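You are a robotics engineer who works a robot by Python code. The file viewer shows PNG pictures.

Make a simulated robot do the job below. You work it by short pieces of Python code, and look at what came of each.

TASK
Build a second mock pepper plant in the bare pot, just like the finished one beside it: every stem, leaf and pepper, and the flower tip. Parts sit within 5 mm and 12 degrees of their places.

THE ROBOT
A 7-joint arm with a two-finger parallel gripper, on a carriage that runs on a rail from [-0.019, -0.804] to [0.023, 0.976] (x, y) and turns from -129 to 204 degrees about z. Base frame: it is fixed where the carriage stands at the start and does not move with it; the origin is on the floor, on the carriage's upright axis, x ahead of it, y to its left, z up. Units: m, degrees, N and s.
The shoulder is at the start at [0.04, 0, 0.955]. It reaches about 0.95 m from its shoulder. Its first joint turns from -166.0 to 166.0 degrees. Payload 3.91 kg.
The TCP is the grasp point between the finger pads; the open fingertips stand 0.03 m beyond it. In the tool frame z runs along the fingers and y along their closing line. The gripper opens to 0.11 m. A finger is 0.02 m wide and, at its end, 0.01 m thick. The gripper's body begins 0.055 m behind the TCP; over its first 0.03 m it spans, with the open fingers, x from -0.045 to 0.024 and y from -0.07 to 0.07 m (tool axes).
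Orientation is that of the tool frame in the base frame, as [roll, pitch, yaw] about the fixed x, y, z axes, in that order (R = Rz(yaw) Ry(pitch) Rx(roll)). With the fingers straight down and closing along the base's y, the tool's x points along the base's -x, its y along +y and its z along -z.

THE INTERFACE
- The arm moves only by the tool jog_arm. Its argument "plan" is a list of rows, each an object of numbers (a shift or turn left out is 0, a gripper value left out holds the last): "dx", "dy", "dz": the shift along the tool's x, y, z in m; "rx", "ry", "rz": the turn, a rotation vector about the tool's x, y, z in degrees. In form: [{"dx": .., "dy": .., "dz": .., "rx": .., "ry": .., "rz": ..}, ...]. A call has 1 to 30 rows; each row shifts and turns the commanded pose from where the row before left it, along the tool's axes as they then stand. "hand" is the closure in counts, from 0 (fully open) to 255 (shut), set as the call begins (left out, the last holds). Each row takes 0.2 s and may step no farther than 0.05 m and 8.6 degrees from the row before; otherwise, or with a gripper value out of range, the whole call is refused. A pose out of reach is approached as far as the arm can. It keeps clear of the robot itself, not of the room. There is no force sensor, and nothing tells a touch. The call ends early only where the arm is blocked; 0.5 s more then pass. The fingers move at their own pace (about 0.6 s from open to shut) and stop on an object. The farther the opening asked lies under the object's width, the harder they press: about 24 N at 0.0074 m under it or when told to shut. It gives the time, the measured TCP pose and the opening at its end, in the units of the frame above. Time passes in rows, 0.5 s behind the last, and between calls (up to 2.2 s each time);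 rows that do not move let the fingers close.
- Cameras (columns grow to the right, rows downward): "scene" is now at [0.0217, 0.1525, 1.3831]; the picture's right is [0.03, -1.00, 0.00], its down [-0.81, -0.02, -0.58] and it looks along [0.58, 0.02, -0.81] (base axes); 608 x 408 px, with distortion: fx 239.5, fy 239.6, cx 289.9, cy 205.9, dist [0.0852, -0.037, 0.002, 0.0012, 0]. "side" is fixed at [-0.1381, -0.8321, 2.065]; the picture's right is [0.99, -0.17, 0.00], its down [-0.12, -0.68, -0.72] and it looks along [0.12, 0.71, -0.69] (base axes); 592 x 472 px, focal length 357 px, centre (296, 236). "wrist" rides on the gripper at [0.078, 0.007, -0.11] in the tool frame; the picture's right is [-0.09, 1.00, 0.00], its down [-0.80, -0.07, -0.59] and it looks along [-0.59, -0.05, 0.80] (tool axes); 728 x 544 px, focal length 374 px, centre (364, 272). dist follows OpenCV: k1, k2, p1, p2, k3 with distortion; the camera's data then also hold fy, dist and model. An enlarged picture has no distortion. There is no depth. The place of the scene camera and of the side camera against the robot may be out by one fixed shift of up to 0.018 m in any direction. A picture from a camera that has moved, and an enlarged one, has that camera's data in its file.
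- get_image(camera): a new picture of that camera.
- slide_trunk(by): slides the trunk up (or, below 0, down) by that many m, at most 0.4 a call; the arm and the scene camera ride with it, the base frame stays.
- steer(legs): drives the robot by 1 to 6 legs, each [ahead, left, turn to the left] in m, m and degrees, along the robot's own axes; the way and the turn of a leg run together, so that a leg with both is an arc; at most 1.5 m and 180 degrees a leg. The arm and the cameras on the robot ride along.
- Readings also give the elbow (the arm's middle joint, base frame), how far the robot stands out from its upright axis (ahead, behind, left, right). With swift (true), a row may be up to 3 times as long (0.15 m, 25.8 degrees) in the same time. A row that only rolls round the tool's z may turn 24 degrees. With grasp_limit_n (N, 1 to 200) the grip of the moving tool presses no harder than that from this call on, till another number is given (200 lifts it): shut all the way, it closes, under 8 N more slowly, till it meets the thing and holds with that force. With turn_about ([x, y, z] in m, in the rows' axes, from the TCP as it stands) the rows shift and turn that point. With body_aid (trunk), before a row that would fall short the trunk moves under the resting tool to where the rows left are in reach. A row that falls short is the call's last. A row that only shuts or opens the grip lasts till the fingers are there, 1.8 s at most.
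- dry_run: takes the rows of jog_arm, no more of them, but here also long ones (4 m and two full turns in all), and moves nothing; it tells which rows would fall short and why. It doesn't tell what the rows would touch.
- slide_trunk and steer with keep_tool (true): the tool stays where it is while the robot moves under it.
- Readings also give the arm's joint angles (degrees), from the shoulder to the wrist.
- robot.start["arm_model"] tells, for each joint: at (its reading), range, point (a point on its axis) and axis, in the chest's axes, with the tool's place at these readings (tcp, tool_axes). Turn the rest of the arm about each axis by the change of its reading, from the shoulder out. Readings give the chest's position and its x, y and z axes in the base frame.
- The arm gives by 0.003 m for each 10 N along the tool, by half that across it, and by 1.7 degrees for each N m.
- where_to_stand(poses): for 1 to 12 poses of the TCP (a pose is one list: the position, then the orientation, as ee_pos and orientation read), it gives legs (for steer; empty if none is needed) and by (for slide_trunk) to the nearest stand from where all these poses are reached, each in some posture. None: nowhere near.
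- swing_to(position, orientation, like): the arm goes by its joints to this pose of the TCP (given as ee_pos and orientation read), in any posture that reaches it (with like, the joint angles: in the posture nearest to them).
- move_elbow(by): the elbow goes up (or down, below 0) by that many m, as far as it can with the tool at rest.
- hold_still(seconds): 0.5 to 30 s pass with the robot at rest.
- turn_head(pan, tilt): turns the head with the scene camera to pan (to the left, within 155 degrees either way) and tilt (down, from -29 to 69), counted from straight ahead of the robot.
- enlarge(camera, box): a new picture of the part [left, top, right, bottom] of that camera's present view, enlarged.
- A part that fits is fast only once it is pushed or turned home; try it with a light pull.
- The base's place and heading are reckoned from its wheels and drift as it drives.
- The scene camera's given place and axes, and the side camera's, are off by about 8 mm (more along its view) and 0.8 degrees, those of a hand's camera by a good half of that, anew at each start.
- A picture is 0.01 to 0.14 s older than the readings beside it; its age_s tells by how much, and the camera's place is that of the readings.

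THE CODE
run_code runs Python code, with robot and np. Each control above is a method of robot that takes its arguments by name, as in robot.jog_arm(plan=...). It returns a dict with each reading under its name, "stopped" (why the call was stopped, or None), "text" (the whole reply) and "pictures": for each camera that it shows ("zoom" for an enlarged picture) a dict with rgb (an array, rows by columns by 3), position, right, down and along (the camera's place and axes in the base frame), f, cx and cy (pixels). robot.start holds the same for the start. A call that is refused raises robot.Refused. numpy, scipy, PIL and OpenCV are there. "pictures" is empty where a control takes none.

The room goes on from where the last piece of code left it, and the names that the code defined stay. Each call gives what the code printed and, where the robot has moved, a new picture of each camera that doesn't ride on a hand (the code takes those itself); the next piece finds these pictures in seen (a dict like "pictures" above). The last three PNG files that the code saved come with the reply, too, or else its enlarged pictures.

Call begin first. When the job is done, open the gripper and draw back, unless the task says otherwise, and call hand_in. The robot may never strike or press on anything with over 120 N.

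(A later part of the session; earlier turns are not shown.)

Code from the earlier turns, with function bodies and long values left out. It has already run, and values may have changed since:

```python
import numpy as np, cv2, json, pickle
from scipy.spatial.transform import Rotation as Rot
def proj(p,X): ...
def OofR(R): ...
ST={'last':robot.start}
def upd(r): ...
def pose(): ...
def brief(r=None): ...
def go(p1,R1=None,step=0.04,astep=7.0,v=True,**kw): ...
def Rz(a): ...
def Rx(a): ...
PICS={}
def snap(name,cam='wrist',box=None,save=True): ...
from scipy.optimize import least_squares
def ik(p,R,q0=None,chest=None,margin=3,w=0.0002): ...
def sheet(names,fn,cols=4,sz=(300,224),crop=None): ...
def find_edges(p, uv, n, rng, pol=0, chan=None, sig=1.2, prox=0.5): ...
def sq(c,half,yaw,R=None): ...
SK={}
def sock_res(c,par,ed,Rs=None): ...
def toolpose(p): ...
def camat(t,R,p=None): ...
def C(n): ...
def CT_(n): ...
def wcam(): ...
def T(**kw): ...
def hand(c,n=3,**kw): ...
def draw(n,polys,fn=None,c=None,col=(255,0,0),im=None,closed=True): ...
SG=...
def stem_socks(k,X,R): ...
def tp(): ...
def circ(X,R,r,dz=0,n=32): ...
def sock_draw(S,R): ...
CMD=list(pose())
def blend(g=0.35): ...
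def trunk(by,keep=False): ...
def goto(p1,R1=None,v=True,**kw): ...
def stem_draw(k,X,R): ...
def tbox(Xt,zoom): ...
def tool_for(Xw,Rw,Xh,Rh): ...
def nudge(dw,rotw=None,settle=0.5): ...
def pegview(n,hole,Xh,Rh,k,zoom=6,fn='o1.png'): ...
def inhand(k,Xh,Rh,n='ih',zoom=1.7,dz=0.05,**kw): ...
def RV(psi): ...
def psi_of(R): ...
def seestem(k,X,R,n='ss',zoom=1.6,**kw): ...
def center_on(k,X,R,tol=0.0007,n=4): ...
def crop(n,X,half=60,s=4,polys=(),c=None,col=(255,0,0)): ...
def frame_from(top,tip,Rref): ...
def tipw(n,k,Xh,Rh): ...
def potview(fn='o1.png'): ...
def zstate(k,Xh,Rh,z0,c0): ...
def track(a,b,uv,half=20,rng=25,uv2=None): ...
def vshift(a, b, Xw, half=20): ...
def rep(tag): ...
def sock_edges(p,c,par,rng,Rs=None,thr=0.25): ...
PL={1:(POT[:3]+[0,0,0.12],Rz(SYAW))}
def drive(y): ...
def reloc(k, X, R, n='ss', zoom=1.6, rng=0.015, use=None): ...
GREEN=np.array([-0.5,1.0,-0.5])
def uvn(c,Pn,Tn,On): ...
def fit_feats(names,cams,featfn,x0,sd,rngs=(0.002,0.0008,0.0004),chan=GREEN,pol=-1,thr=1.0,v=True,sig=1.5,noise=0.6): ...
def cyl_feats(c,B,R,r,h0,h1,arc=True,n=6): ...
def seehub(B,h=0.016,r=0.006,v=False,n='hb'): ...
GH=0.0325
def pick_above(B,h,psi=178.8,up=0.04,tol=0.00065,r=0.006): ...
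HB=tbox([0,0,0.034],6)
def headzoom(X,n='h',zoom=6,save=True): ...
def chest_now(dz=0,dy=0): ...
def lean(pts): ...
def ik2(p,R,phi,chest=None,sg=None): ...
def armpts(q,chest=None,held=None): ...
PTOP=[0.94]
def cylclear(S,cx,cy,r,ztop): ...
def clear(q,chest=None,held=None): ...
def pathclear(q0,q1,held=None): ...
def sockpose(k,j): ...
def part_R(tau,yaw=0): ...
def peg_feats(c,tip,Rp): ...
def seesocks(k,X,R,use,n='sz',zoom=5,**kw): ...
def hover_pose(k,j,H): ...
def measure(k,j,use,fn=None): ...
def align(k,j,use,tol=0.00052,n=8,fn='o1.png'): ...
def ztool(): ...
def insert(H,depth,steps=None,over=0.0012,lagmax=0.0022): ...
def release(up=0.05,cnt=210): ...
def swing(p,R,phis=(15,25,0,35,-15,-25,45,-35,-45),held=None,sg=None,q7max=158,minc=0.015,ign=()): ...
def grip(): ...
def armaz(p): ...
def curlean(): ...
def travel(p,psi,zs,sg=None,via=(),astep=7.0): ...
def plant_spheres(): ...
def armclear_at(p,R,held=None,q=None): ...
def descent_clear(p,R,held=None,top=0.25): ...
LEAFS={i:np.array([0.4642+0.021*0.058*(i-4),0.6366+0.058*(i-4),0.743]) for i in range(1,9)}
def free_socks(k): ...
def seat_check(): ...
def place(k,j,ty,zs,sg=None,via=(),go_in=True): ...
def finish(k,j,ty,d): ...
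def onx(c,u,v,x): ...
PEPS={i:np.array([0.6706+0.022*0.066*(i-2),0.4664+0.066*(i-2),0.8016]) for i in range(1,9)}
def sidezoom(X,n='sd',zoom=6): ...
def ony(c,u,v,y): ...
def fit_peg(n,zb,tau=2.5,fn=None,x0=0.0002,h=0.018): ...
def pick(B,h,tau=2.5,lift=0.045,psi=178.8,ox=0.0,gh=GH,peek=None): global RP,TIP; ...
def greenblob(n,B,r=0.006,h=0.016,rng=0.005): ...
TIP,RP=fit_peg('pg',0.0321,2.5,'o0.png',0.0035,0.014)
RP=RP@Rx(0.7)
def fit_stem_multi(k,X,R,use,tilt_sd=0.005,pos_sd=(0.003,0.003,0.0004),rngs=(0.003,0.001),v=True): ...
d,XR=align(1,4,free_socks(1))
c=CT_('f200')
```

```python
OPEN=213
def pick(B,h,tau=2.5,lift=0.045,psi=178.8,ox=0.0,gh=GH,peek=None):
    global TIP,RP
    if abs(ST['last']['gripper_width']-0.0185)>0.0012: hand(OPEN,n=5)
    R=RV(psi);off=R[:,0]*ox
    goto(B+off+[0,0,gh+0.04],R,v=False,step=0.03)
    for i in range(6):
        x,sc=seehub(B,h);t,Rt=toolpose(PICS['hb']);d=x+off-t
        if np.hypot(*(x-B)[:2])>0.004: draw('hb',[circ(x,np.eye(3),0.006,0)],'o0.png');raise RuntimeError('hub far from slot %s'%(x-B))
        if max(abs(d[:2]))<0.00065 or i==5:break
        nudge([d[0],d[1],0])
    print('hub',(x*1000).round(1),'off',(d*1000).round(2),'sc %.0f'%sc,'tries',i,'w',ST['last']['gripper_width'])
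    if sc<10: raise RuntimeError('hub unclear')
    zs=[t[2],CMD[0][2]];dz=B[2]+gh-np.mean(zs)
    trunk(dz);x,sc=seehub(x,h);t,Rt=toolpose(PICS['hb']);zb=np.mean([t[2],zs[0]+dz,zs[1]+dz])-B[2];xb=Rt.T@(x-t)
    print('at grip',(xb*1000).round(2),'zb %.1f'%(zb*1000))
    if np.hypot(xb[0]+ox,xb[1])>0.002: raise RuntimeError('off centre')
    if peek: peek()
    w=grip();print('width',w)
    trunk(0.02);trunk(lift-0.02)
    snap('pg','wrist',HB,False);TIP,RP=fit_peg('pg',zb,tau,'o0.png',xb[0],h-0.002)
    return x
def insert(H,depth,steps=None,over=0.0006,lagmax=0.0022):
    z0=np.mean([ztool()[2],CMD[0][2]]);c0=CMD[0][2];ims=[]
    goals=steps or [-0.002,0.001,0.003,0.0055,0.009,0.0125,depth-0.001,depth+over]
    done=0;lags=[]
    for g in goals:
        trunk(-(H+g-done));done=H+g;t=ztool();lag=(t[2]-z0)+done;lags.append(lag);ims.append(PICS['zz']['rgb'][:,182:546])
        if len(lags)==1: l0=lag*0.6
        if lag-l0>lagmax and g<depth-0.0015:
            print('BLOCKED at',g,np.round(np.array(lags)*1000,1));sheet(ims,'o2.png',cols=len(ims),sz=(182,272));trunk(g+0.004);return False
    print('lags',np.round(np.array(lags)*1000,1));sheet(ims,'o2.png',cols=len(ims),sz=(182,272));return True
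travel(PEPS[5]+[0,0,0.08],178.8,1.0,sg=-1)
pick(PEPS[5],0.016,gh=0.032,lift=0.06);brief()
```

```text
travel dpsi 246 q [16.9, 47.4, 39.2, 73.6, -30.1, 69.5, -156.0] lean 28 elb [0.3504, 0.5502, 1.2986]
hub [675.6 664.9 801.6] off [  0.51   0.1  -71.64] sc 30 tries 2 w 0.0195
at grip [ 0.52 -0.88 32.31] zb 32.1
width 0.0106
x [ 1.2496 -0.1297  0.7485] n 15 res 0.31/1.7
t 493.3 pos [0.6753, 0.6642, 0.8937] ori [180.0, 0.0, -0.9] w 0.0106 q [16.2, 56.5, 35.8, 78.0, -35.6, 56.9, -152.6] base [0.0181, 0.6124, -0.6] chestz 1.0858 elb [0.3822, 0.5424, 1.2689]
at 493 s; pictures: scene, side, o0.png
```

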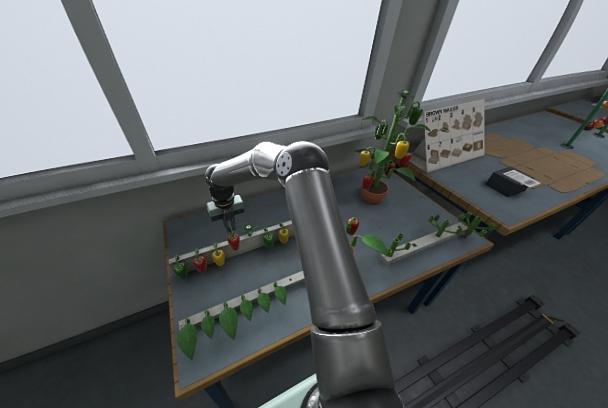

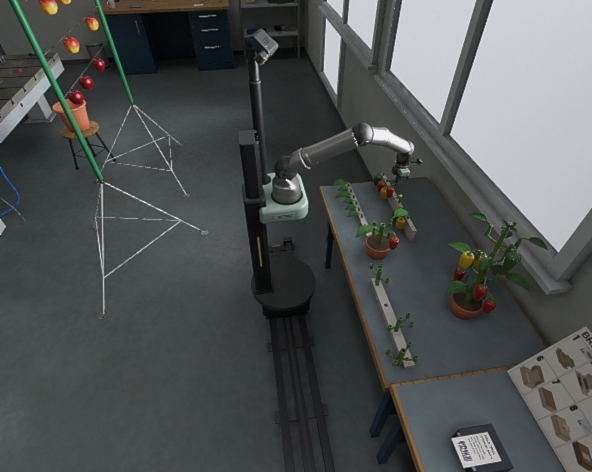

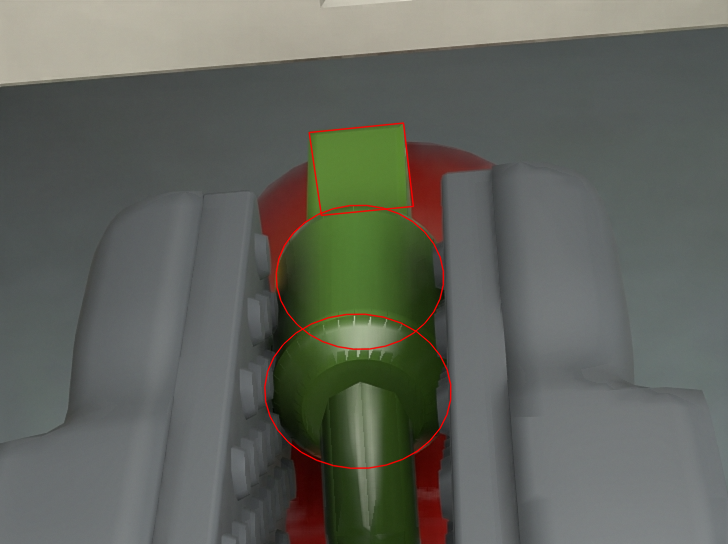

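```python
place(1,2,'P',1.08);brief();sidezoom((0.47,0.33,0.9));
```

```text
travel dpsi -66 q [54.6, 16.9, 27.4, 106.8, -9.2, 58.3, -136.5] lean 8 elb [0.1487, 0.5088, 1.4381]
{'arm': 0.092, 'hand': 0.003}
 fit [0, 2] X [463.5 327.2 916.1] rpy [  0.     0.05 -67.43] res 0.27   sock-tip [  0.62  -0.36 -23.55] peg rpy in socket [0.05 0.49 0.42] 
 fit [0, 2] X [464.2 325.8 916.1] rpy [  0.     0.03 -67.43] res 0.22   sock-tip [ -0.31   0.08 -23.55] peg rpy in socket [0.08 0.55 0.41] 
lags [ 1.4 -0.3  0.4  1.1  0.9  0.7  1.1  2. ]
extra 1 mm: cup shift px [-0.8  1. ] (free would be +5.5) hub [-0.1 -0. ]
t 510.7 pos [0.4455, 0.3711, 0.9784] ori [-180.0, 2.1, -68.3] w 0.0199 q [52.8, 27.3, 25.6, 112.5, -14.3, 45.1, -131.5] base [0.0181, 0.6124, -0.6] chestz 1.0961 elb [0.1931, 0.4619, 1.416]
at 511 s; pictures: scene, side, o2.png, sd.png
```

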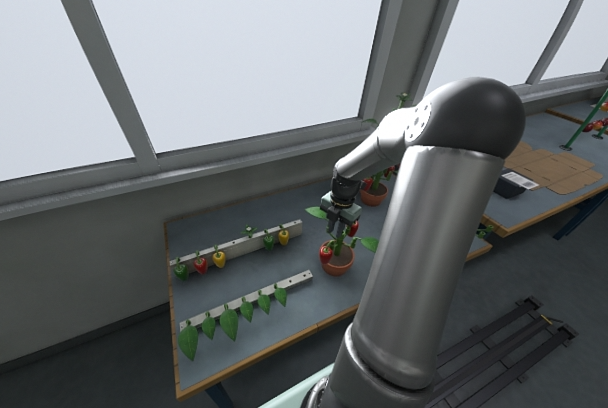

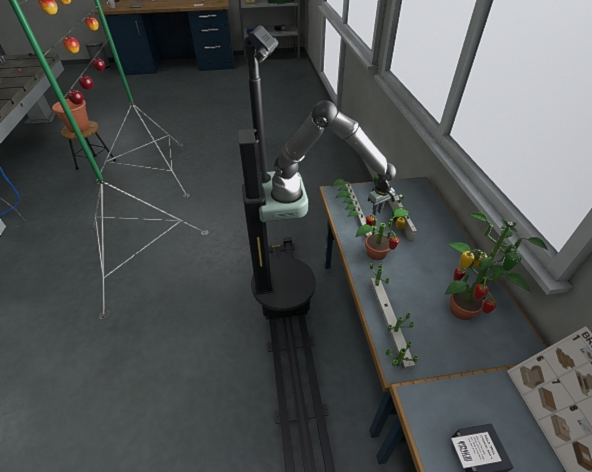

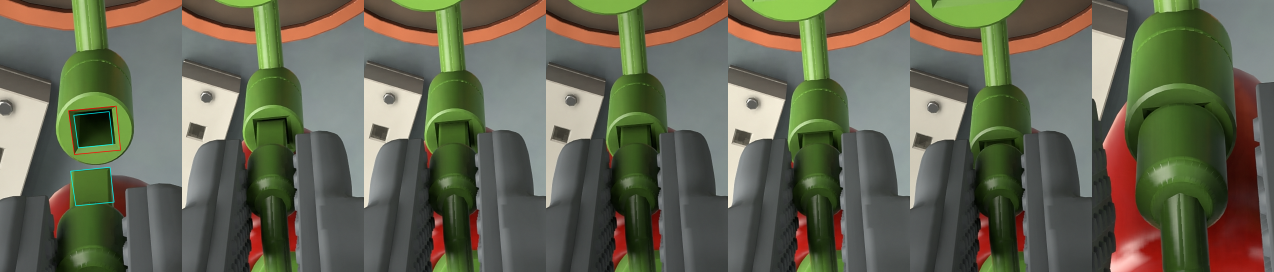

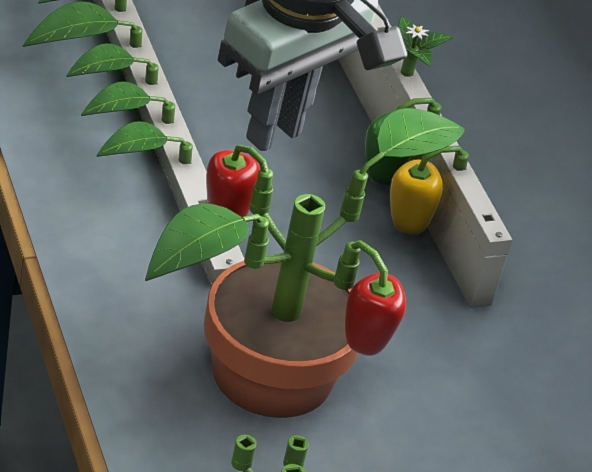

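```python
travel((0.38,0.45,1.08),95,1.08,sg=-1)
hand(172,n=4)
drive(0.05)
X2,R2=SK[2,0][:3].copy(),Rz(17.3)
travel(X2+[0,0,0.09],95,1.06,sg=-1)
goto(X2+[0,0,0.09],RV(95),step=0.03)
o=reloc(2,X2,R2,rng=0.008);draw('ss',stem_draw(2,*o),'o1.png');
```

```text
travel dpsi -17 q [54.1, 2.9, 28.5, 124.8, -1.7, 52.5, -120.1] lean 2 elb [0.097, 0.5827, 1.476]
t 518.2 pos [0.3663, -0.121, 1.0818] ori [-179.9, -0.1, -85.4] w 0.0357 q [54.1, 2.9, 28.5, 124.8, -1.7, 52.5, -120.0] base [0.0017, 0.0459, -0.7] chestz 1.0962 elb [0.0877, 0.0121, 1.4756]  
travel dpsi 0 q [61.6, 13.8, 20.8, 116.0, -6.0, 51.2, -133.6] lean 5 elb [0.1091, -0.059, 1.4557]
t 523.2 pos [0.3495, -0.254, 0.9267] ori [-179.9, 0.0, -84.9] w 0.0357 q [57.1, 28.1, 16.2, 120.8, -13.7, 32.7, -127.0] base [0.0017, 0.0459, -0.7] chestz 1.0962 elb [0.1617, -0.1299, 1.4097]  
coarse 3.5 [-0.2 -1.4  0. ]
fit [0, 3, 4] X [ 348.7771 -253.9633  835.044 ] rpy [-0.12  0.12 17.46] res 0.17/1.6 sd [0.06 0.16 0.31]
at 523 s; pictures: scene, side, o1.png
```

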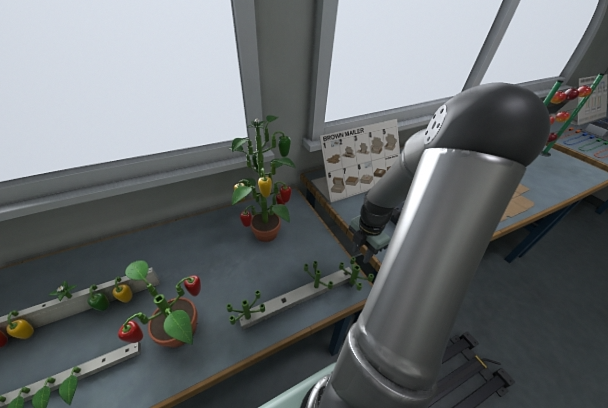

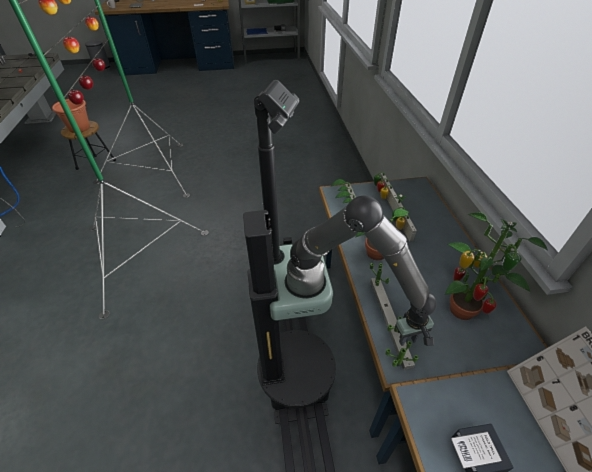

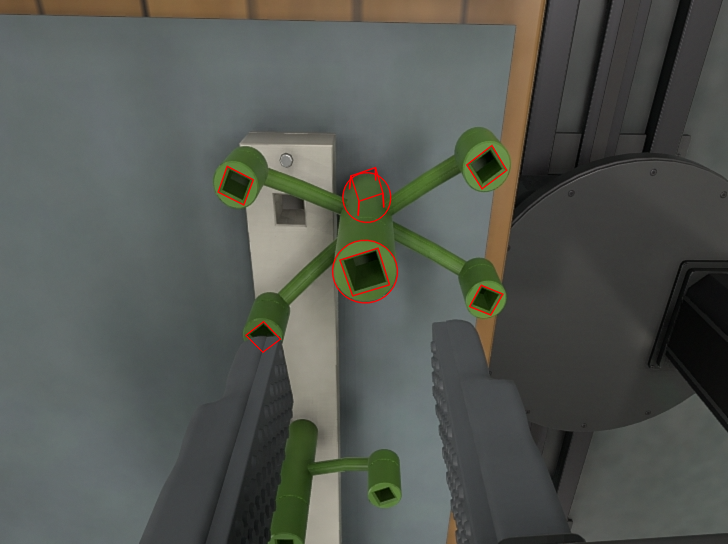

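```python
def pick_stem(k,X,R,psi,use,gd=0.005):
    goto(X+[0,0,0.045],RV(psi),step=0.02,v=False)
    for i in range(6):
        X_,R_,got=fit_stem_multi(k,X,R,use,tilt_sd=0.002,v=False);t,Rt=toolpose(PICS['sz0']);d=X_-t
        if max(abs(d[:2]))<0.0006 or i==5:break
        nudge([d[0],d[1],0])
    print('offset',(d*1000).round(2),got,'tries',i)
    trunk(d[2]+gd)
    X_,R_,got=fit_stem_multi(k,X,R,use,tilt_sd=0.002);t,Rt=toolpose(PICS['sz0']);Xh,Rh=Rt.T@(X_-t),Rt.T@R_;print((Xh*1000).round(2),OofR(Rh).round(2))
    if np.hypot(*Xh[:2])>0.0015: raise RuntimeError('off centre')
    print('width',grip());trunk(0.012);trunk(0.03)
    return Xh,Rh
def stem_in_hand(k,Xh,Rh,use,fn='o0.png'):
    names=[];c0=camat(np.zeros(3),np.eye(3))
    for j in use:
        s=stem_socks(k,Xh,Rh)[j];u,v=proj(c0,s[:3])[0]
        if 15<u<713 and 12<v<325: snap('iz%d'%j,'wrist',tbox(s[:3],4),False);names.append('iz%d'%j)
    snap('ip','wrist',tbox(Xh-0.095*Rh[:,2],6),False);x=np.zeros(6);g=SG[k]
    def un(x): return Xh+x[:3],Rot.from_rotvec(x[3:]).as_matrix()@Rh
    def sil(x):
        X,R=un(x);return cyl_feats(CT_('ip'),X-g['L']*R[:,2],R,g['r'],0.003,0.022,arc=False,n=8)
    for rng in (0.002,0.0008):
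        X,R=un(x);E=[]
        for n in names:
            j=int(n[-1]);c=CT_(n);s=stem_socks(k,X,R)[j]
            ed=sock_edges(PICS[n],c,s,max(3,int(rng*c['f']/((s[:3]-c['position'])@c['along']))),R)
            if len(ed)>=3:E.append((c,j,ed))
        uv,nn=uvn(CT_('ip'),*sil(x));e,st=find_edges(PICS['ip'],uv,nn,12,-1,GREEN,1.5)
        def res(x):
            X,R=un(x);S=stem_socks(k,X,R);r=np.concatenate([sock_res(c,S[j],ed,R) for c,j,ed in E]);uv,nn=uvn(CT_('ip'),*sil(x));q=((e-uv)*nn).sum(1)
            r=np.r_[r,(q[:8]-q[8:])[(st[:8]>1)&(st[8:]>1)]/2];r=np.sign(r)*np.sqrt(4*np.log1p(r*r/4))
            return np.r_[r,x[:3]/0.001,x[3:5]/0.004,x[5]/0.02]
        x=least_squares(res,x,x_scale=[.001]*3+[.01]*3).x
    X,R=un(x);print('in hand',[j for c,j,ed in E],(X*1000).round(2),OofR(R).round(2),'tip',((X-(g['L']+g['pl'])*R[:,2])*1000).round(2))
    draw('ip',stem_draw(k,X,R)[-7:],fn,CT_('ip'));return X,R
SG[2].update(r=0.0107,peg=0.0063)
Xh0,Rh0=pick_stem(2,o[0],Rz(OofR(o[1])[2]),95,[0,2,3,4])
Xh,Rh=stem_in_hand(2,Xh0,Rh0,[0,1,2,3,4]);snap('w');
```

```text
offset [ -0.1   -0.35 -46.12] [0, 2, 3, 4] tries 2
 fit [0, 3, 4] X [ 349.6 -253.5  834.9] rpy [ 0.1   0.06 17.37] res 0.64 [0.42 0.08 5.69] [-179.97   -0.2  -102.3 ]
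width 0.0205
in hand [0, 2, 3, 4] [0.43 0.09 5.76] [-179.99   -0.15 -102.22] tip [  0.48   0.37 119.26]
at 533 s; pictures: scene, side, o0.png, w.png
```

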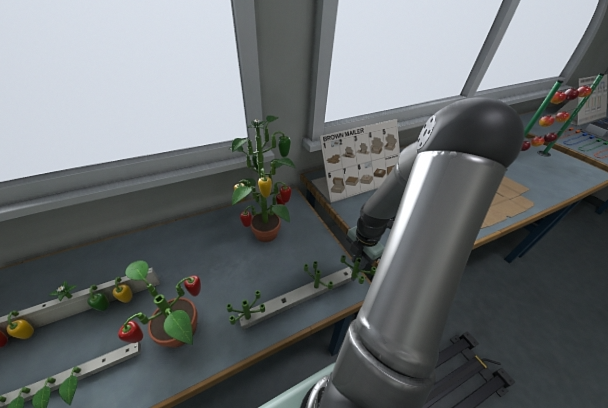

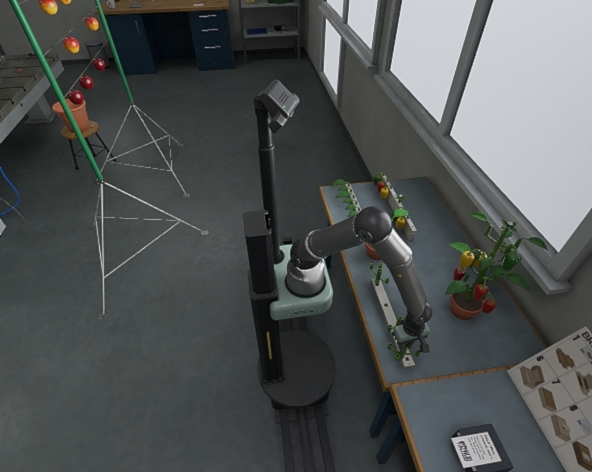

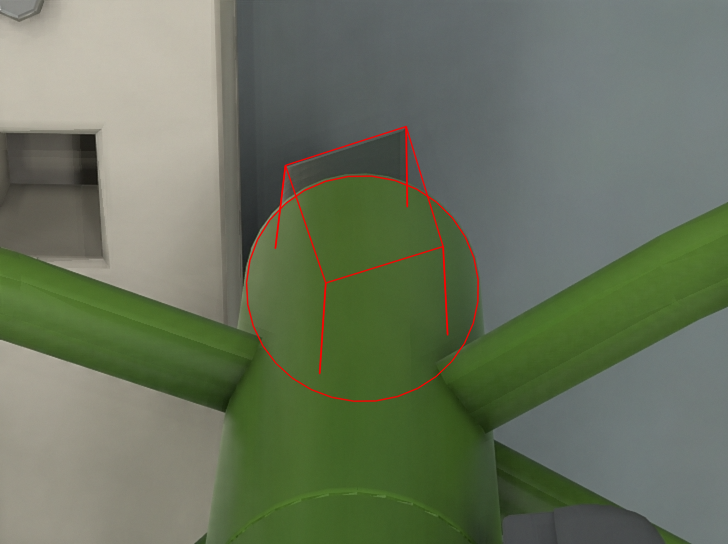

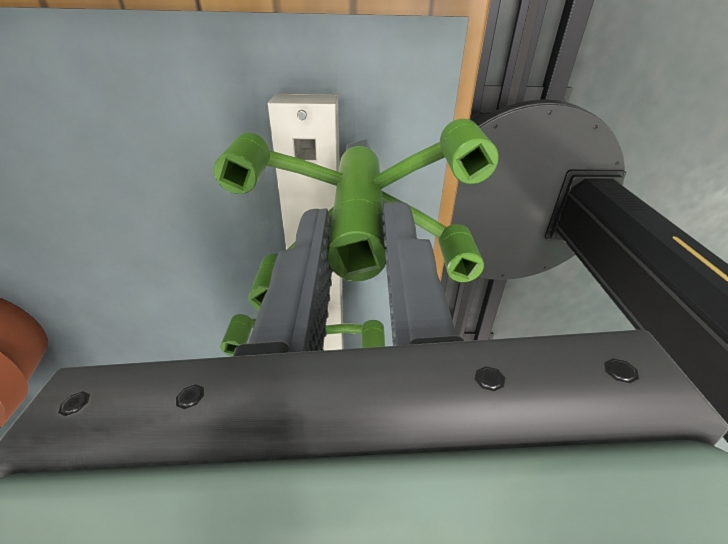

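```python
def stem_hover(k,H,yaw=None):
    X,R=PL[k-1];yaw=OofR(R)[2] if yaw is None else yaw
    return tool_for(X+[0,0,SG[k]['L']+SG[k]['pl']+H],Rz(yaw),Xh,Rh)
def stem_measure(k,fn='o1.png',rngs=(0.004,0.001)):
    X,R,got=fit_stem_multi(k-1,*PL[k-1],[0],tilt_sd=0.003,rngs=rngs);tip,Rw=tipw('sz0',k,Xh,Rh);d=X-tip
    dy=(OofR(R)[2]-OofR(Rw)[2]+45)%90-45;print(' sock-tip',(d*1000).round(2),'dyaw %.2f'%dy,'stem rpy',OofR(Rw).round(2))
    im=draw('sz0',sock_draw(stem_socks(k-1,X,R)[:1],R));draw('sz0',[sq(np.r_[tip[:2],X[2]],SG[k]['peg'],0,Rw)],fn,col=(0,255,255),im=im)
    return d,dy,(X,R)
def stem_align(k,tol=0.0005):
    for i in range(8):
        d,dy,XR=stem_measure(k)
        if abs(dy)>0.6: nudge([d[0],d[1],0],[0,0,dy]);continue
        if max(abs(XR[1].T@d)[:2])<tol+0.00004*max(0,i-2): return d,XR
        nudge([d[0]*.9,d[1]*.9,0])
    raise RuntimeError('no alignment')
p,R=stem_hover(2,0.06);print(p,psi_of(R))
travel(p,psi_of(R),1.11,via=[(0.38,0.1)]);goto(p,R,step=0.02)
d,XR=stem_align(2);snap('w');
```

```text
[0.4647 0.327  1.0953] 10.480001324590136
travel dpsi -85 q [1.5, 27.0, 48.3, 95.3, -21.4, 67.3, 40.9] lean 22 elb [0.2354, 0.0641, 1.4245]
t 543.4 pos [0.467, 0.3283, 1.0959] ori [-179.8, -0.1, -169.6] w 0.0205 q [0.4, 28.5, 47.1, 96.0, -22.6, 65.7, 41.7] base [0.0017, 0.0459, -0.7] chestz 1.0966 elb [0.2466, 0.0647, 1.4181]  
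 fit [0] X [464.6 327.3 916. ] rpy [  0.01   0.   -67.77] res 0.33  sock-tip [ -1.23  -0.78 -60.25] dyaw -0.38 stem rpy [ -0.19   0.02 -67.38]
 fit [0] X [463.5 327.2 916. ] rpy [  0.01   0.   -67.67] res 0.30  sock-tip [ -0.83   0.11 -60.05] dyaw -0.31 stem rpy [ -0.23   0.04 -67.37]
 fit [0] X [464.3 326.9 916. ] rpy [  0.01   0.   -67.75] res 0.33  sock-tip [ -0.56  -0.69 -59.47] dyaw -0.37 stem rpy [ -0.22   0.01 -67.38]
 fit [0] X [464.3 326.9 916. ] rpy [  0.01   0.   -67.8 ] res 0.25  sock-tip [ -0.55  -0.66 -59.18] dyaw -0.42 stem rpy [ -0.22   0.02 -67.38]
 fit [0] X [464.8 326.9 916. ] rpy [  0.01   0.   -67.69] res 0.25  sock-tip [  1.15   0.36 -58.38] dyaw -0.34 stem rpy [ -0.21  -0.02 -67.35]
 fit [0] X [464.8 326.9 916. ] rpy [  0.01   0.   -67.55] res 0.26  sock-tip [  1.13   0.38 -58.36] dyaw -0.20 stem rpy [ -0.21  -0.02 -67.35]
 fit [0] X [464.1 326.9 916. ] rpy [  0.01   0.   -67.73] res 0.16  sock-tip [ -0.1   -0.02 -59.46] dyaw -0.40 stem rpy [ -0.18   0.05 -67.33]
at 549 s; pictures: scene, side, o1.png, w.png
```

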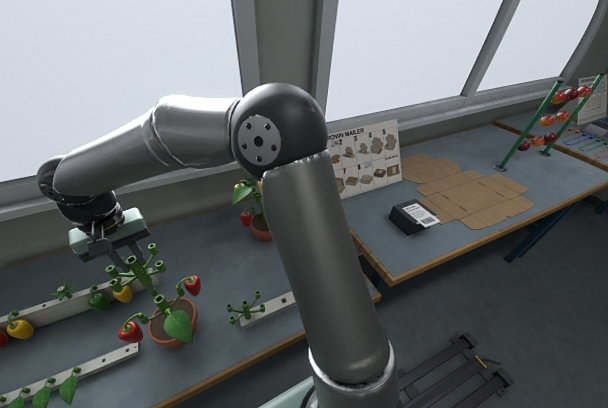

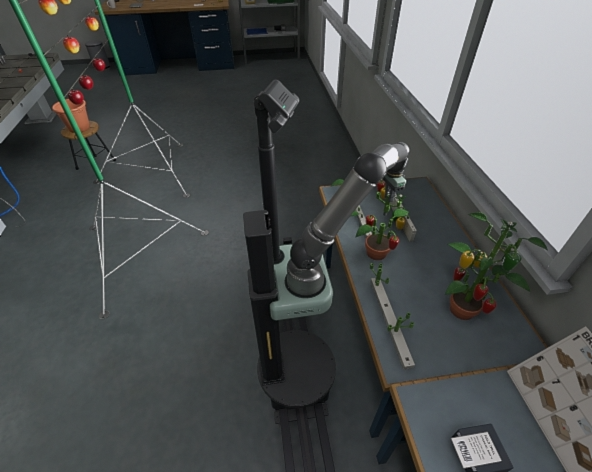

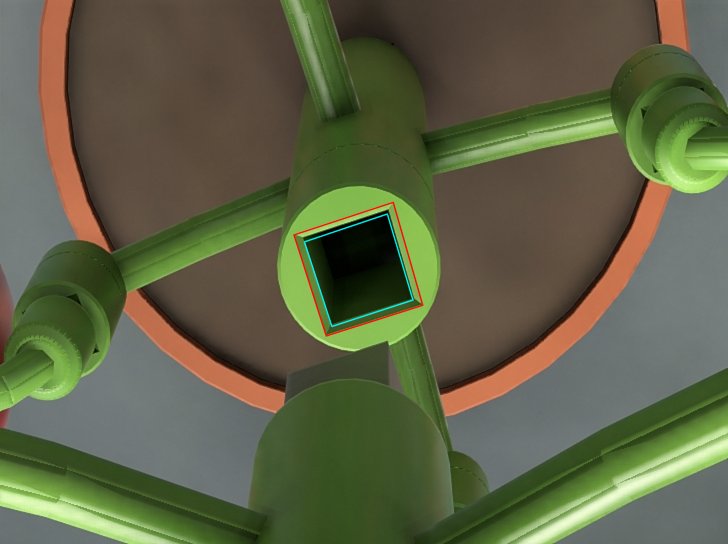

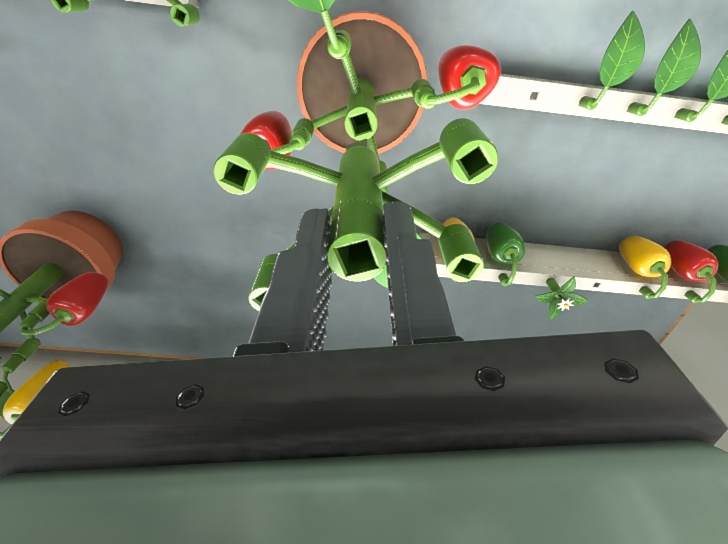

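```python
def stem_insert(k,H,over=0.002):
    pl=SG[k]['pl'];bx=tbox(Xh-0.10*Rh[:,2],4);z0=np.mean([toolpose(snap('zz','wrist',bx,False))[0][2],CMD[0][2]]);done=0;lags=[];ims=[]
    snap('r0','wrist',tbox(Xh,4),False)
    for g in (-0.003,0.001,0.0035,0.007,0.012,0.018,pl-0.001,pl+over):
        trunk(-(H+g-done));done=H+g;t=toolpose(snap('zz','wrist',bx,False))[0];lags.append(t[2]-z0+done);ims.append(PICS['zz']['rgb'][:,182:546])
        if lags[-1]-0.6*lags[0]>0.0024 and g<pl-0.002:
            print('BLOCKED',g,np.round(np.array(lags)*1000,1));sheet(ims,'o2.png',cols=len(ims),sz=(182,272));trunk(g+0.004);return False
    snap('r1','wrist',tbox(Xh,4),False)
    print('lags',np.round(np.array(lags)*1000,1),'slip px',track('r0','r1',(364,272),60)[0].round(1),'top z %.1f'%((t+pose()[1]@Xh)[2]*1000));sheet(ims,'o2.png',cols=len(ims),sz=(182,272));return True
def stem_release(k,cnt=172):
    trunk(0.0015);hand(cnt,n=4);trunk(0.045)
    X,R=PL[k-1];X=X+[0,0,SG[k]['L']]
    X,R,got=fit_stem_multi(k,X,R,range(len(SG[k]['cups'])+1),pos_sd=(.003,.003,.002),tilt_sd=0.01);return X,R
if stem_insert(2,-d[2]):
    o=stem_release(2);sidezoom((0.47,0.33,0.95))
```

```text
lags [-0.2  0.  -0.6  0.1  0.  -0.8  0.4  2.2] slip px [0.1 0. ] top z 1006.0
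 fit [0, 2, 3, 4] X [ 464.4  327.5 1005.9] rpy [  0.04   0.02 -67.25] res 0.28
at 558 s; pictures: scene, side, o2.png, sd.png
```

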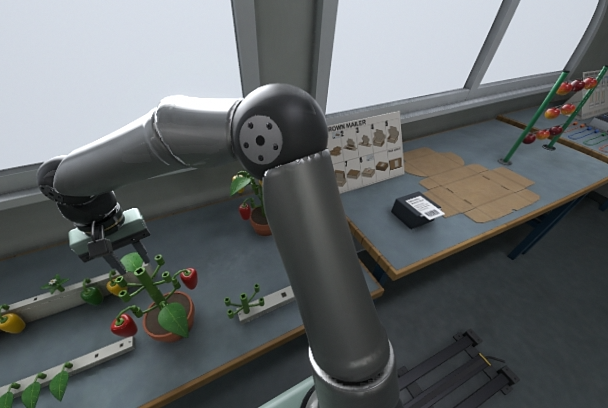

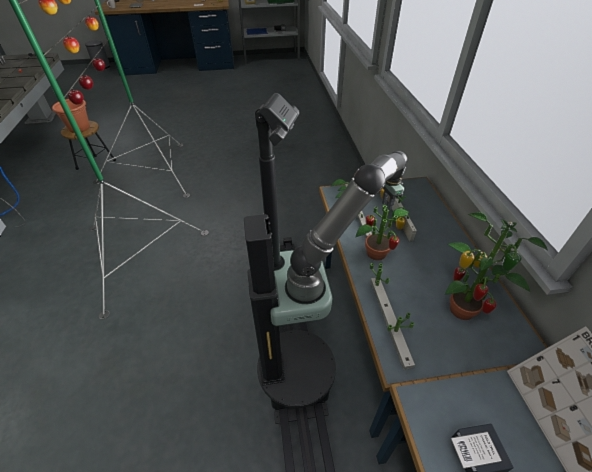

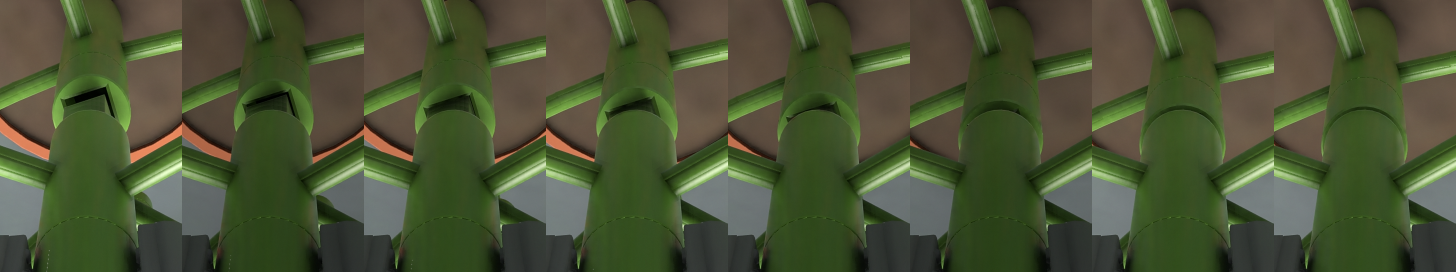

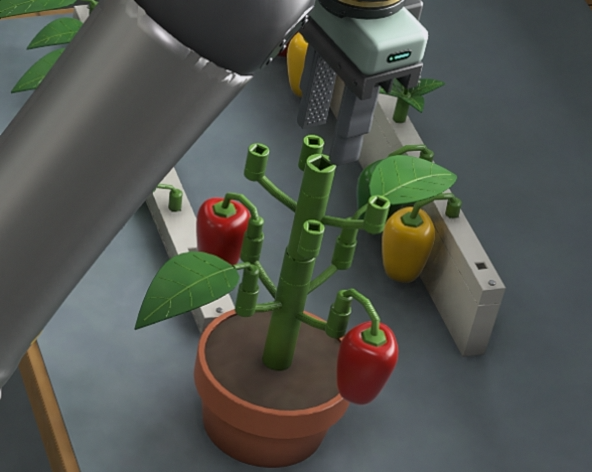

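```python
PL[2]=(np.array([0.4644,0.3273,1.0060]),Rz(292.7));PTOP[0]=1.04
go(CMD[0]+[0,0,0.08],v=False)
drive(0.61)
travel(PEPS[2]+[0,0,0.08],178.8,1.10,sg=-1)
print(descent_clear(PEPS[2]+[0,0,GH],RV(178.8)))
```

```text
t 564.0 pos [0.4785, 0.8892, 1.1361] ori [-179.8, 0.0, -169.6] w 0.0356 q [1.7, 24.6, 49.5, 88.2, -19.1, 76.3, 38.7] base [0.0144, 0.607, -0.6] chestz 1.0579 elb [0.2362, 0.6274, 1.3918]  
travel dpsi 168 q [42.5, 56.6, 73.4, 60.5, -53.2, 93.5, -165.3] lean 59 elb [0.3137, 0.4114, 1.2563]
{'arm': 0.047, 'hand': 0.015}
at 572 s; pictures: scene, side
```

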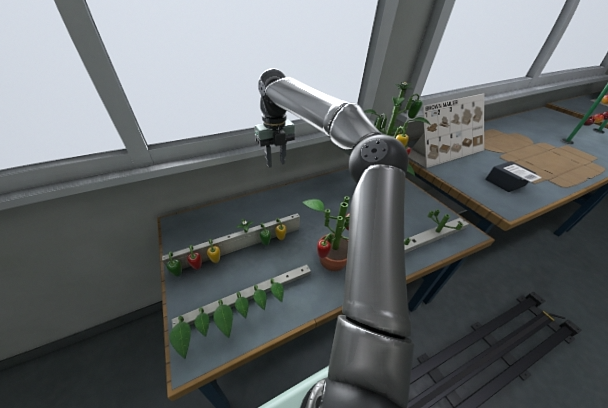

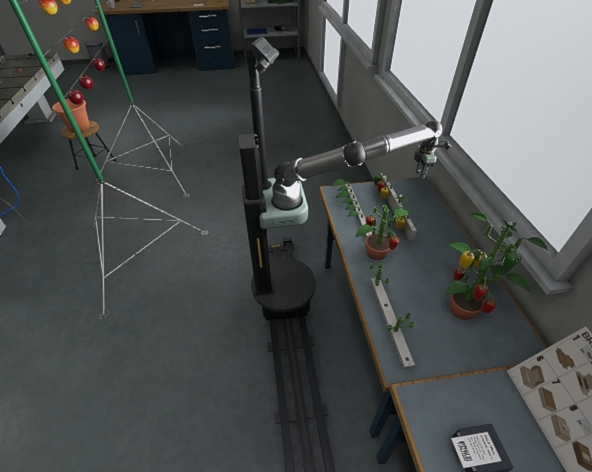

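```python
travel(PEPS[2]+[0,0,0.08],178.8,1.10,sg=1)
def descent_clear(p,R,held=None,top=0.25,tr=0.04):
    out=[]
    for z in np.linspace(0,top,5):
        q,e=ik(np.array(p)+[0,0,z+tr],R,margin=0.5)
        for dz in((0,-tr) if z==0 else (0,)):
            S=armpts(q,chest_now(dz),held);Pl=plant_spheres();D=np.linalg.norm(S[:,None,:3]-Pl[None,:,:3],axis=2)-S[:,None,3]-Pl[None,:,3]
            out.append([D[:24].min(),D[24:38].min(),D[38:44].min(),-e])
    return dict(zip(('arm','hand','fingers','ik'),np.min(out,0).round(3).tolist()))
print(descent_clear(PEPS[2]+[0,0,GH],RV(178.8)))
```

```text
travel dpsi -360 q [16.4, 40.0, 8.1, 59.5, -5.2, 81.2, 171.2] lean 6 elb [0.3188, 0.5342, 1.3283]
{'arm': 0.047, 'hand': 0.015, 'fingers': 0.048, 'ik': -0.0}
at 584 s; pictures: scene, side
```

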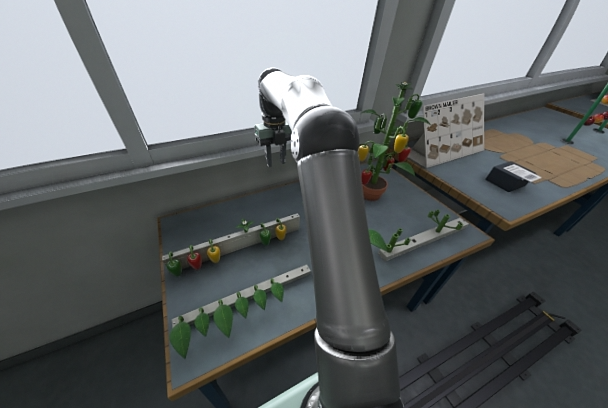

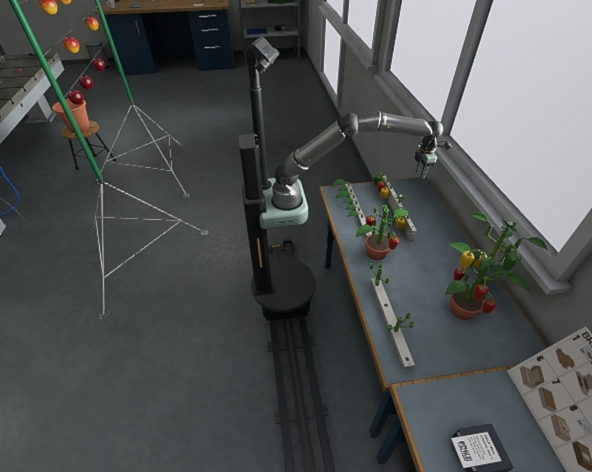

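```python
pick(PEPS[2],0.016,gh=0.032,lift=0.06)
place(2,2,'P',1.16);brief();sidezoom((0.47,0.33,0.95));
```

```text
hub [671.1 466.3 801.6] off [ -0.22  -0.65 -71.33] sc 30 tries 0 w 0.0185
at grip [ 0.46 -0.   31.29] zb 31.8
width 0.0108
x [ 0.8422 -0.0801  1.0241] n 15 res 0.36/1.5
travel dpsi 254 q [53.2, 16.2, 31.3, 93.3, -8.6, 73.0, -93.7] lean 10 elb [0.1497, 0.5073, 1.4319]
{'arm': 0.096, 'hand': 0.069, 'fingers': 0.003, 'ik': -0.0}
 fit [0, 2, 3] X [ 463.9  327.  1005.9] rpy [ -0.06  -0.   -67.29] res 0.41   sock-tip [ -1.12  -0.5  -22.23] peg rpy in socket [0.04 0.34 0.02] 
 fit [0, 2, 3] X [ 463.3  326.4 1006.3] rpy [ -0.06   0.01 -67.3 ] res 0.37   sock-tip [  0.25   0.03 -22.29] peg rpy in socket [0.   0.41 0.02] 
lags [ 0.   0.4 -1.  -1.1 -1.2 -0.3 -0.3  0.4]
extra 1 mm: cup shift px [0.4 0.3] (free would be +5.5) hub [0.2 0.1]
t 619.0 pos [0.4771, 0.3734, 1.0676] ori [-179.9, 2.2, -108.3] w 0.0197 q [53.3, 21.9, 30.4, 103.2, -10.3, 58.4, -91.7] base [0.0144, 0.607, -0.6] chestz 1.0892 elb [0.1718, 0.4777, 1.4309]
at 619 s; pictures: scene, side, o0.png, o2.png, sd.png
```

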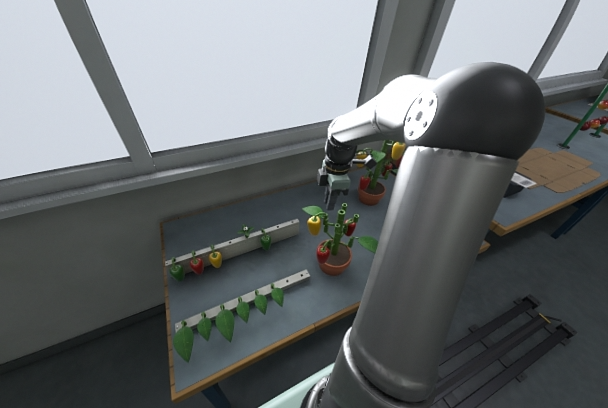

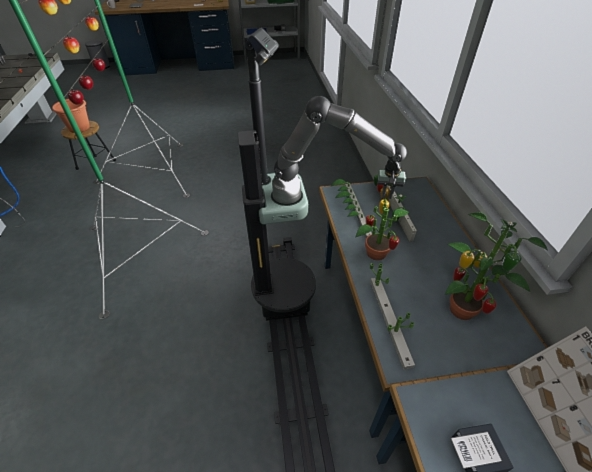

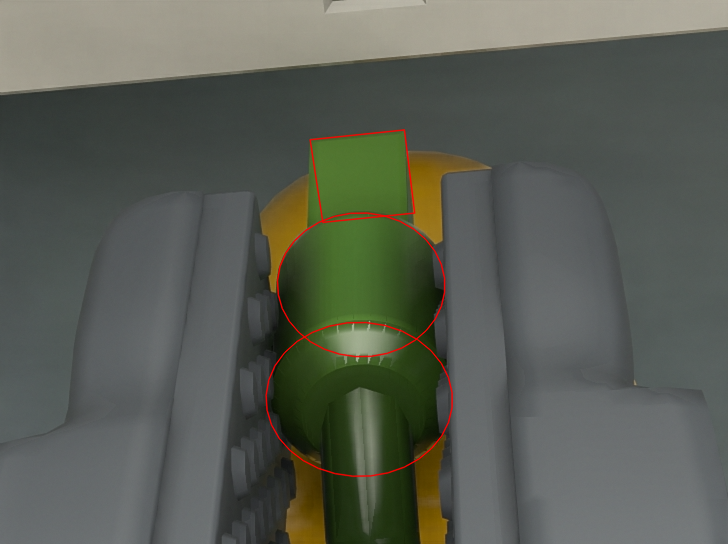

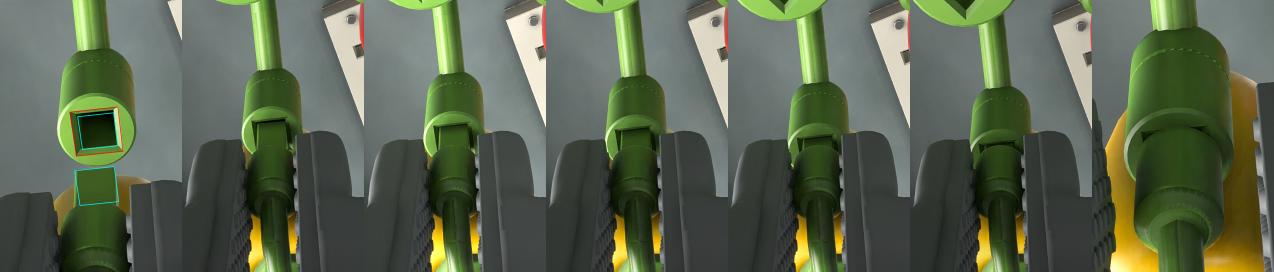

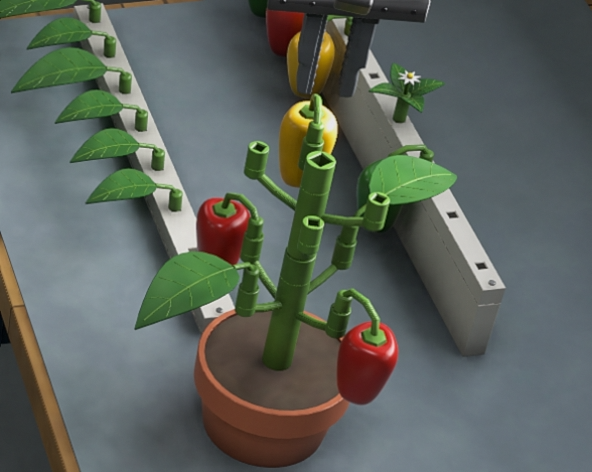

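```python
fit_stem_multi.__defaults__=(0.006,(0.004,0.004,0.0004),(0.005,0.001),True)
travel(PEPS[7]+[0,0,0.08],178.8,1.11,sg=-1)
print(descent_clear(PEPS[7]+[0,0,GH],RV(178.8)))
pick(PEPS[7],0.016,gh=0.032,lift=0.06);brief()
place(2,4,'P',1.16);brief();sidezoom((0.47,0.33,0.95));
```

```text
travel dpsi 107 q [2.9, 52.1, 49.2, 54.1, -36.9, 86.9, -144.3] lean 39 elb [0.3707, 0.6128, 1.3029]
{'arm': 0.208, 'hand': 0.326, 'fingers': 0.334, 'ik': -0.0}
hub [679.4 795.7 801.6] off [  0.14   0.47 -70.73] sc 30 tries 1 w 0.0197
at grip [ 0.01 -0.84 33.13] zb 32.4
width 0.0109
x [ 0.3218 -0.2527  1.0979] n 15 res 0.38/1.9
t 634.0 pos [0.6787, 0.7942, 0.8932] ori [179.9, 0.0, -1.0] w 0.0109 q [4.7, 65.5, 43.6, 68.9, -45.2, 62.4, -137.9] base [0.0144, 0.607, -0.6] chestz 1.1105 elb [0.4098, 0.5989, 1.2423]  
travel dpsi -291 q [33.0, 19.3, -7.3, 91.5, 2.6, 69.5, 70.4] lean -3 elb [0.1861, 0.5139, 1.4594]
{'arm': 0.096, 'hand': 0.069, 'fingers': 0.003, 'ik': -0.0}
 fit [0, 1, 4] X [ 465.3  330.7 1006.5] rpy [ -0.33  -0.76 -67.88] res 0.43   sock-tip [ -1.14   3.1  -22.51] peg rpy in socket [-0.15  1.47  0.77] 
 fit [0, 1, 3, 4] X [ 465.   330.8 1006.2] rpy [ -0.86  -1.1  -67.8 ] res 0.51   sock-tip [  0.6   -0.27 -21.37] peg rpy in socket [-0.07  2.04  0.6 ] 
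 fit [0, 1, 3, 4] X [ 466.5  330.6 1006.6] rpy [ -0.87  -1.07 -67.75] res 0.56   sock-tip [ -0.32   0.17 -21.25] peg rpy in socket [-0.06  2.08  0.6 ] 
lags [ 0.  -0.2 -0.5 -0.6 -0.2 -0.3  0.  -1.1]
extra 1 mm: cup shift px [0.2 0.5] (free would be +5.5) hub [-0.  0.]
t 658.6 pos [0.446, 0.2837, 1.0684] ori [179.8, 1.9, 66.7] w 0.0197 q [32.5, 24.6, -6.8, 101.2, 1.3, 53.8, 73.1] base [0.0144, 0.607, -0.6] chestz 1.1245 elb [0.2159, 0.4949, 1.4526]
at 659 s; pictures: scene, side, o0.png, o2.png, sd.png
```

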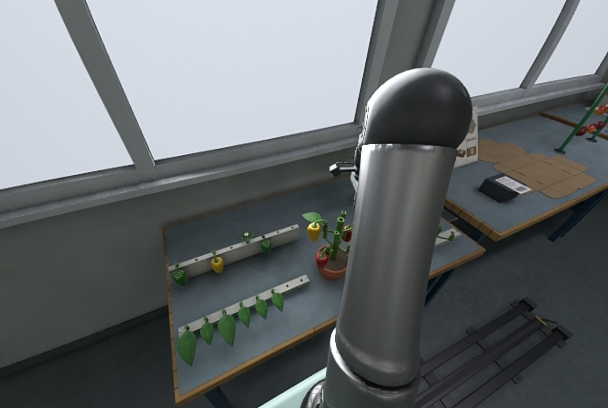

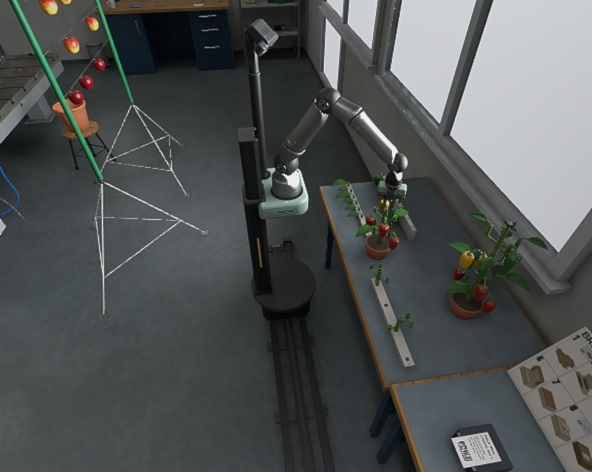

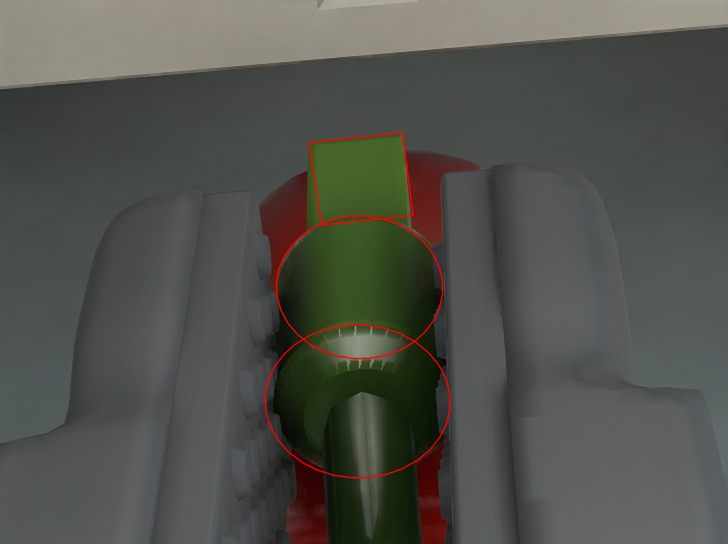

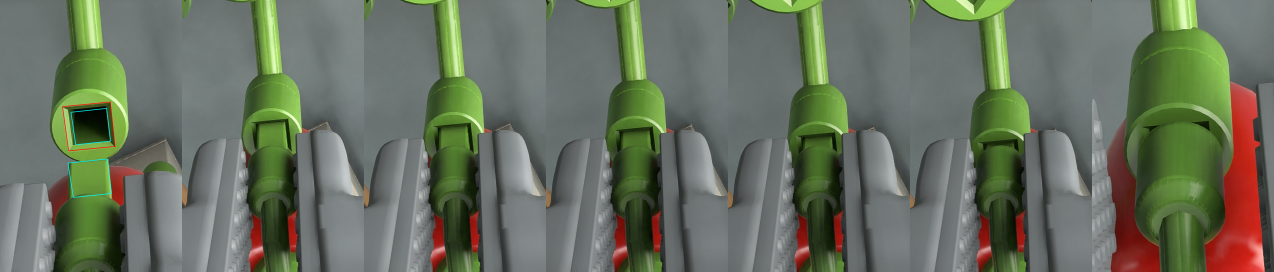

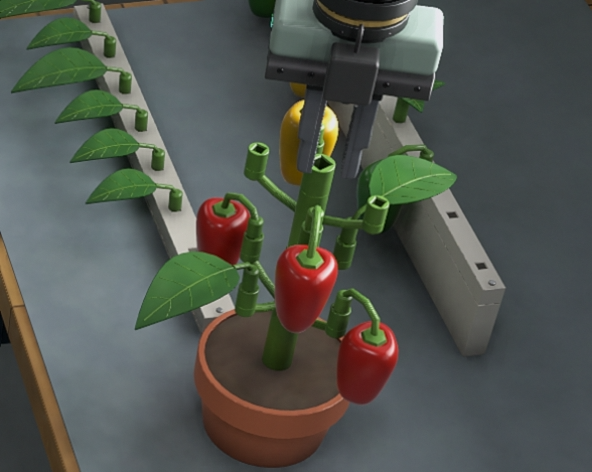

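```python
def settrunk(z):
    dz=z-ST['last']['chest position'][2]
    if abs(dz)>0.012: trunk(dz,keep=True);upd(robot.hold_still(seconds=0.5));blend()
go(CMD[0]+[0,0,0.04],v=False);settrunk(1.03)
travel(LEAFS[6]+[0,0,0.08],178.8,1.11,sg=-1)
print(descent_clear(LEAFS[6]+[0,0,GH],RV(178.8)))
pick(LEAFS[6],0.02);brief()
place(2,1,'L',1.12);brief()
```

```text
travel dpsi 292 q [14.5, 9.9, 39.1, 101.7, -6.6, 70.8, -153.0] lean 7 elb [0.1525, 0.6043, 1.3969]
{'arm': 0.252, 'hand': 0.249, 'fingers': 0.246, 'ik': -0.0}
hub [467.7 752.8 743. ] off [ -0.12   0.43 -71.6 ] sc 30 tries 0 w 0.0197
at grip [ 0.05 -0.38 32.5 ] zb 32.5
width 0.0107
x [ 0.3088 -0.0393  1.067 ] n 15 res 0.45/1.4
t 682.9 pos [0.4667, 0.7518, 0.8193] ori [-179.9, 0.0, -1.4] w 0.0107 q [0.7, 36.2, 24.9, 119.5, -29.6, 30.3, -133.3] base [0.0144, 0.607, -0.6] chestz 1.0324 elb [0.3049, 0.6147, 1.319]  
travel dpsi -226 q [31.4, 23.4, -4.5, 79.3, 1.9, 77.5, 10.5] lean -2 elb [0.2106, 0.5059, 1.3669]
{'arm': 0.098, 'hand': 0.058, 'fingers': 0.003, 'ik': -0.0}
 fit [0, 1] X [ 463.8  327.3 1006.4] rpy [ -0.02  -0.13 -68.07] res 0.33   sock-tip [  0.78  -0.92 -24.6 ] peg rpy in socket [0.05 0.72 0.59] 
 fit [0, 1] X [ 463.7  328.2 1006.1] rpy [ -0.13   0.16 -68.1 ] res 0.28   sock-tip [  0.21   0.58 -24.16] peg rpy in socket [0.01 0.44 0.63] 
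 fit [0, 1] X [ 463.9  327.4 1006.2] rpy [ -0.12   0.1  -68.08] res 0.29   sock-tip [ -1.08   0.08 -24.2 ] peg rpy in socket [0.03 0.47 0.63] 
 fit [0, 1] X [ 464.   327.4 1006.2] rpy [ -0.11   0.08 -68.08] res 0.30   sock-tip [ -1.05   0.1  -24.22] peg rpy in socket [0.02 0.49 0.62] 
 fit [0, 1] X [ 463.9  327.2 1006.2] rpy [ -0.12   0.1  -68.1 ] res 0.30   sock-tip [  0.42  -0.65 -23.34] peg rpy in socket [-0.    0.49  0.64] 
 fit [0, 1] X [ 464.   328.  1006.2] rpy [ -0.1    0.07 -68.06] res 0.29   sock-tip [  0.19   1.12 -22.33] peg rpy in socket [-0.01  0.47  0.62] 
 fit [0, 1] X [ 464.3  328.7 1006.2] rpy [ -0.11   0.09 -68.1 ] res 0.28   sock-tip [  0.69  -0.21 -22.25] peg rpy in socket [0.07 0.46 0.63] 
BLOCKED at 0.0055 [0.6 0.5 1.4 3. ]
Traceback (most recent call last):
  File "code100", line 9, in <module>
    place(2,1,'L',1.12);brief()
    ~~~~~^^^^^^^^^^^^^^
  File "code76", line 14, in place
    if go_in: finish(k,j,ty,d)
              ~~~~~~^^^^^^^^^^
  File "code76", line 17, in finish
    if not insert(-d[2],PEGL): raise RuntimeError('blocked')
                               ^^^^^^^^^^^^^^^^^^^^^^^^^^^^^
RuntimeError: blocked
at 704 s; pictures: scene, side, o0.png, o1.png, o2.png
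```

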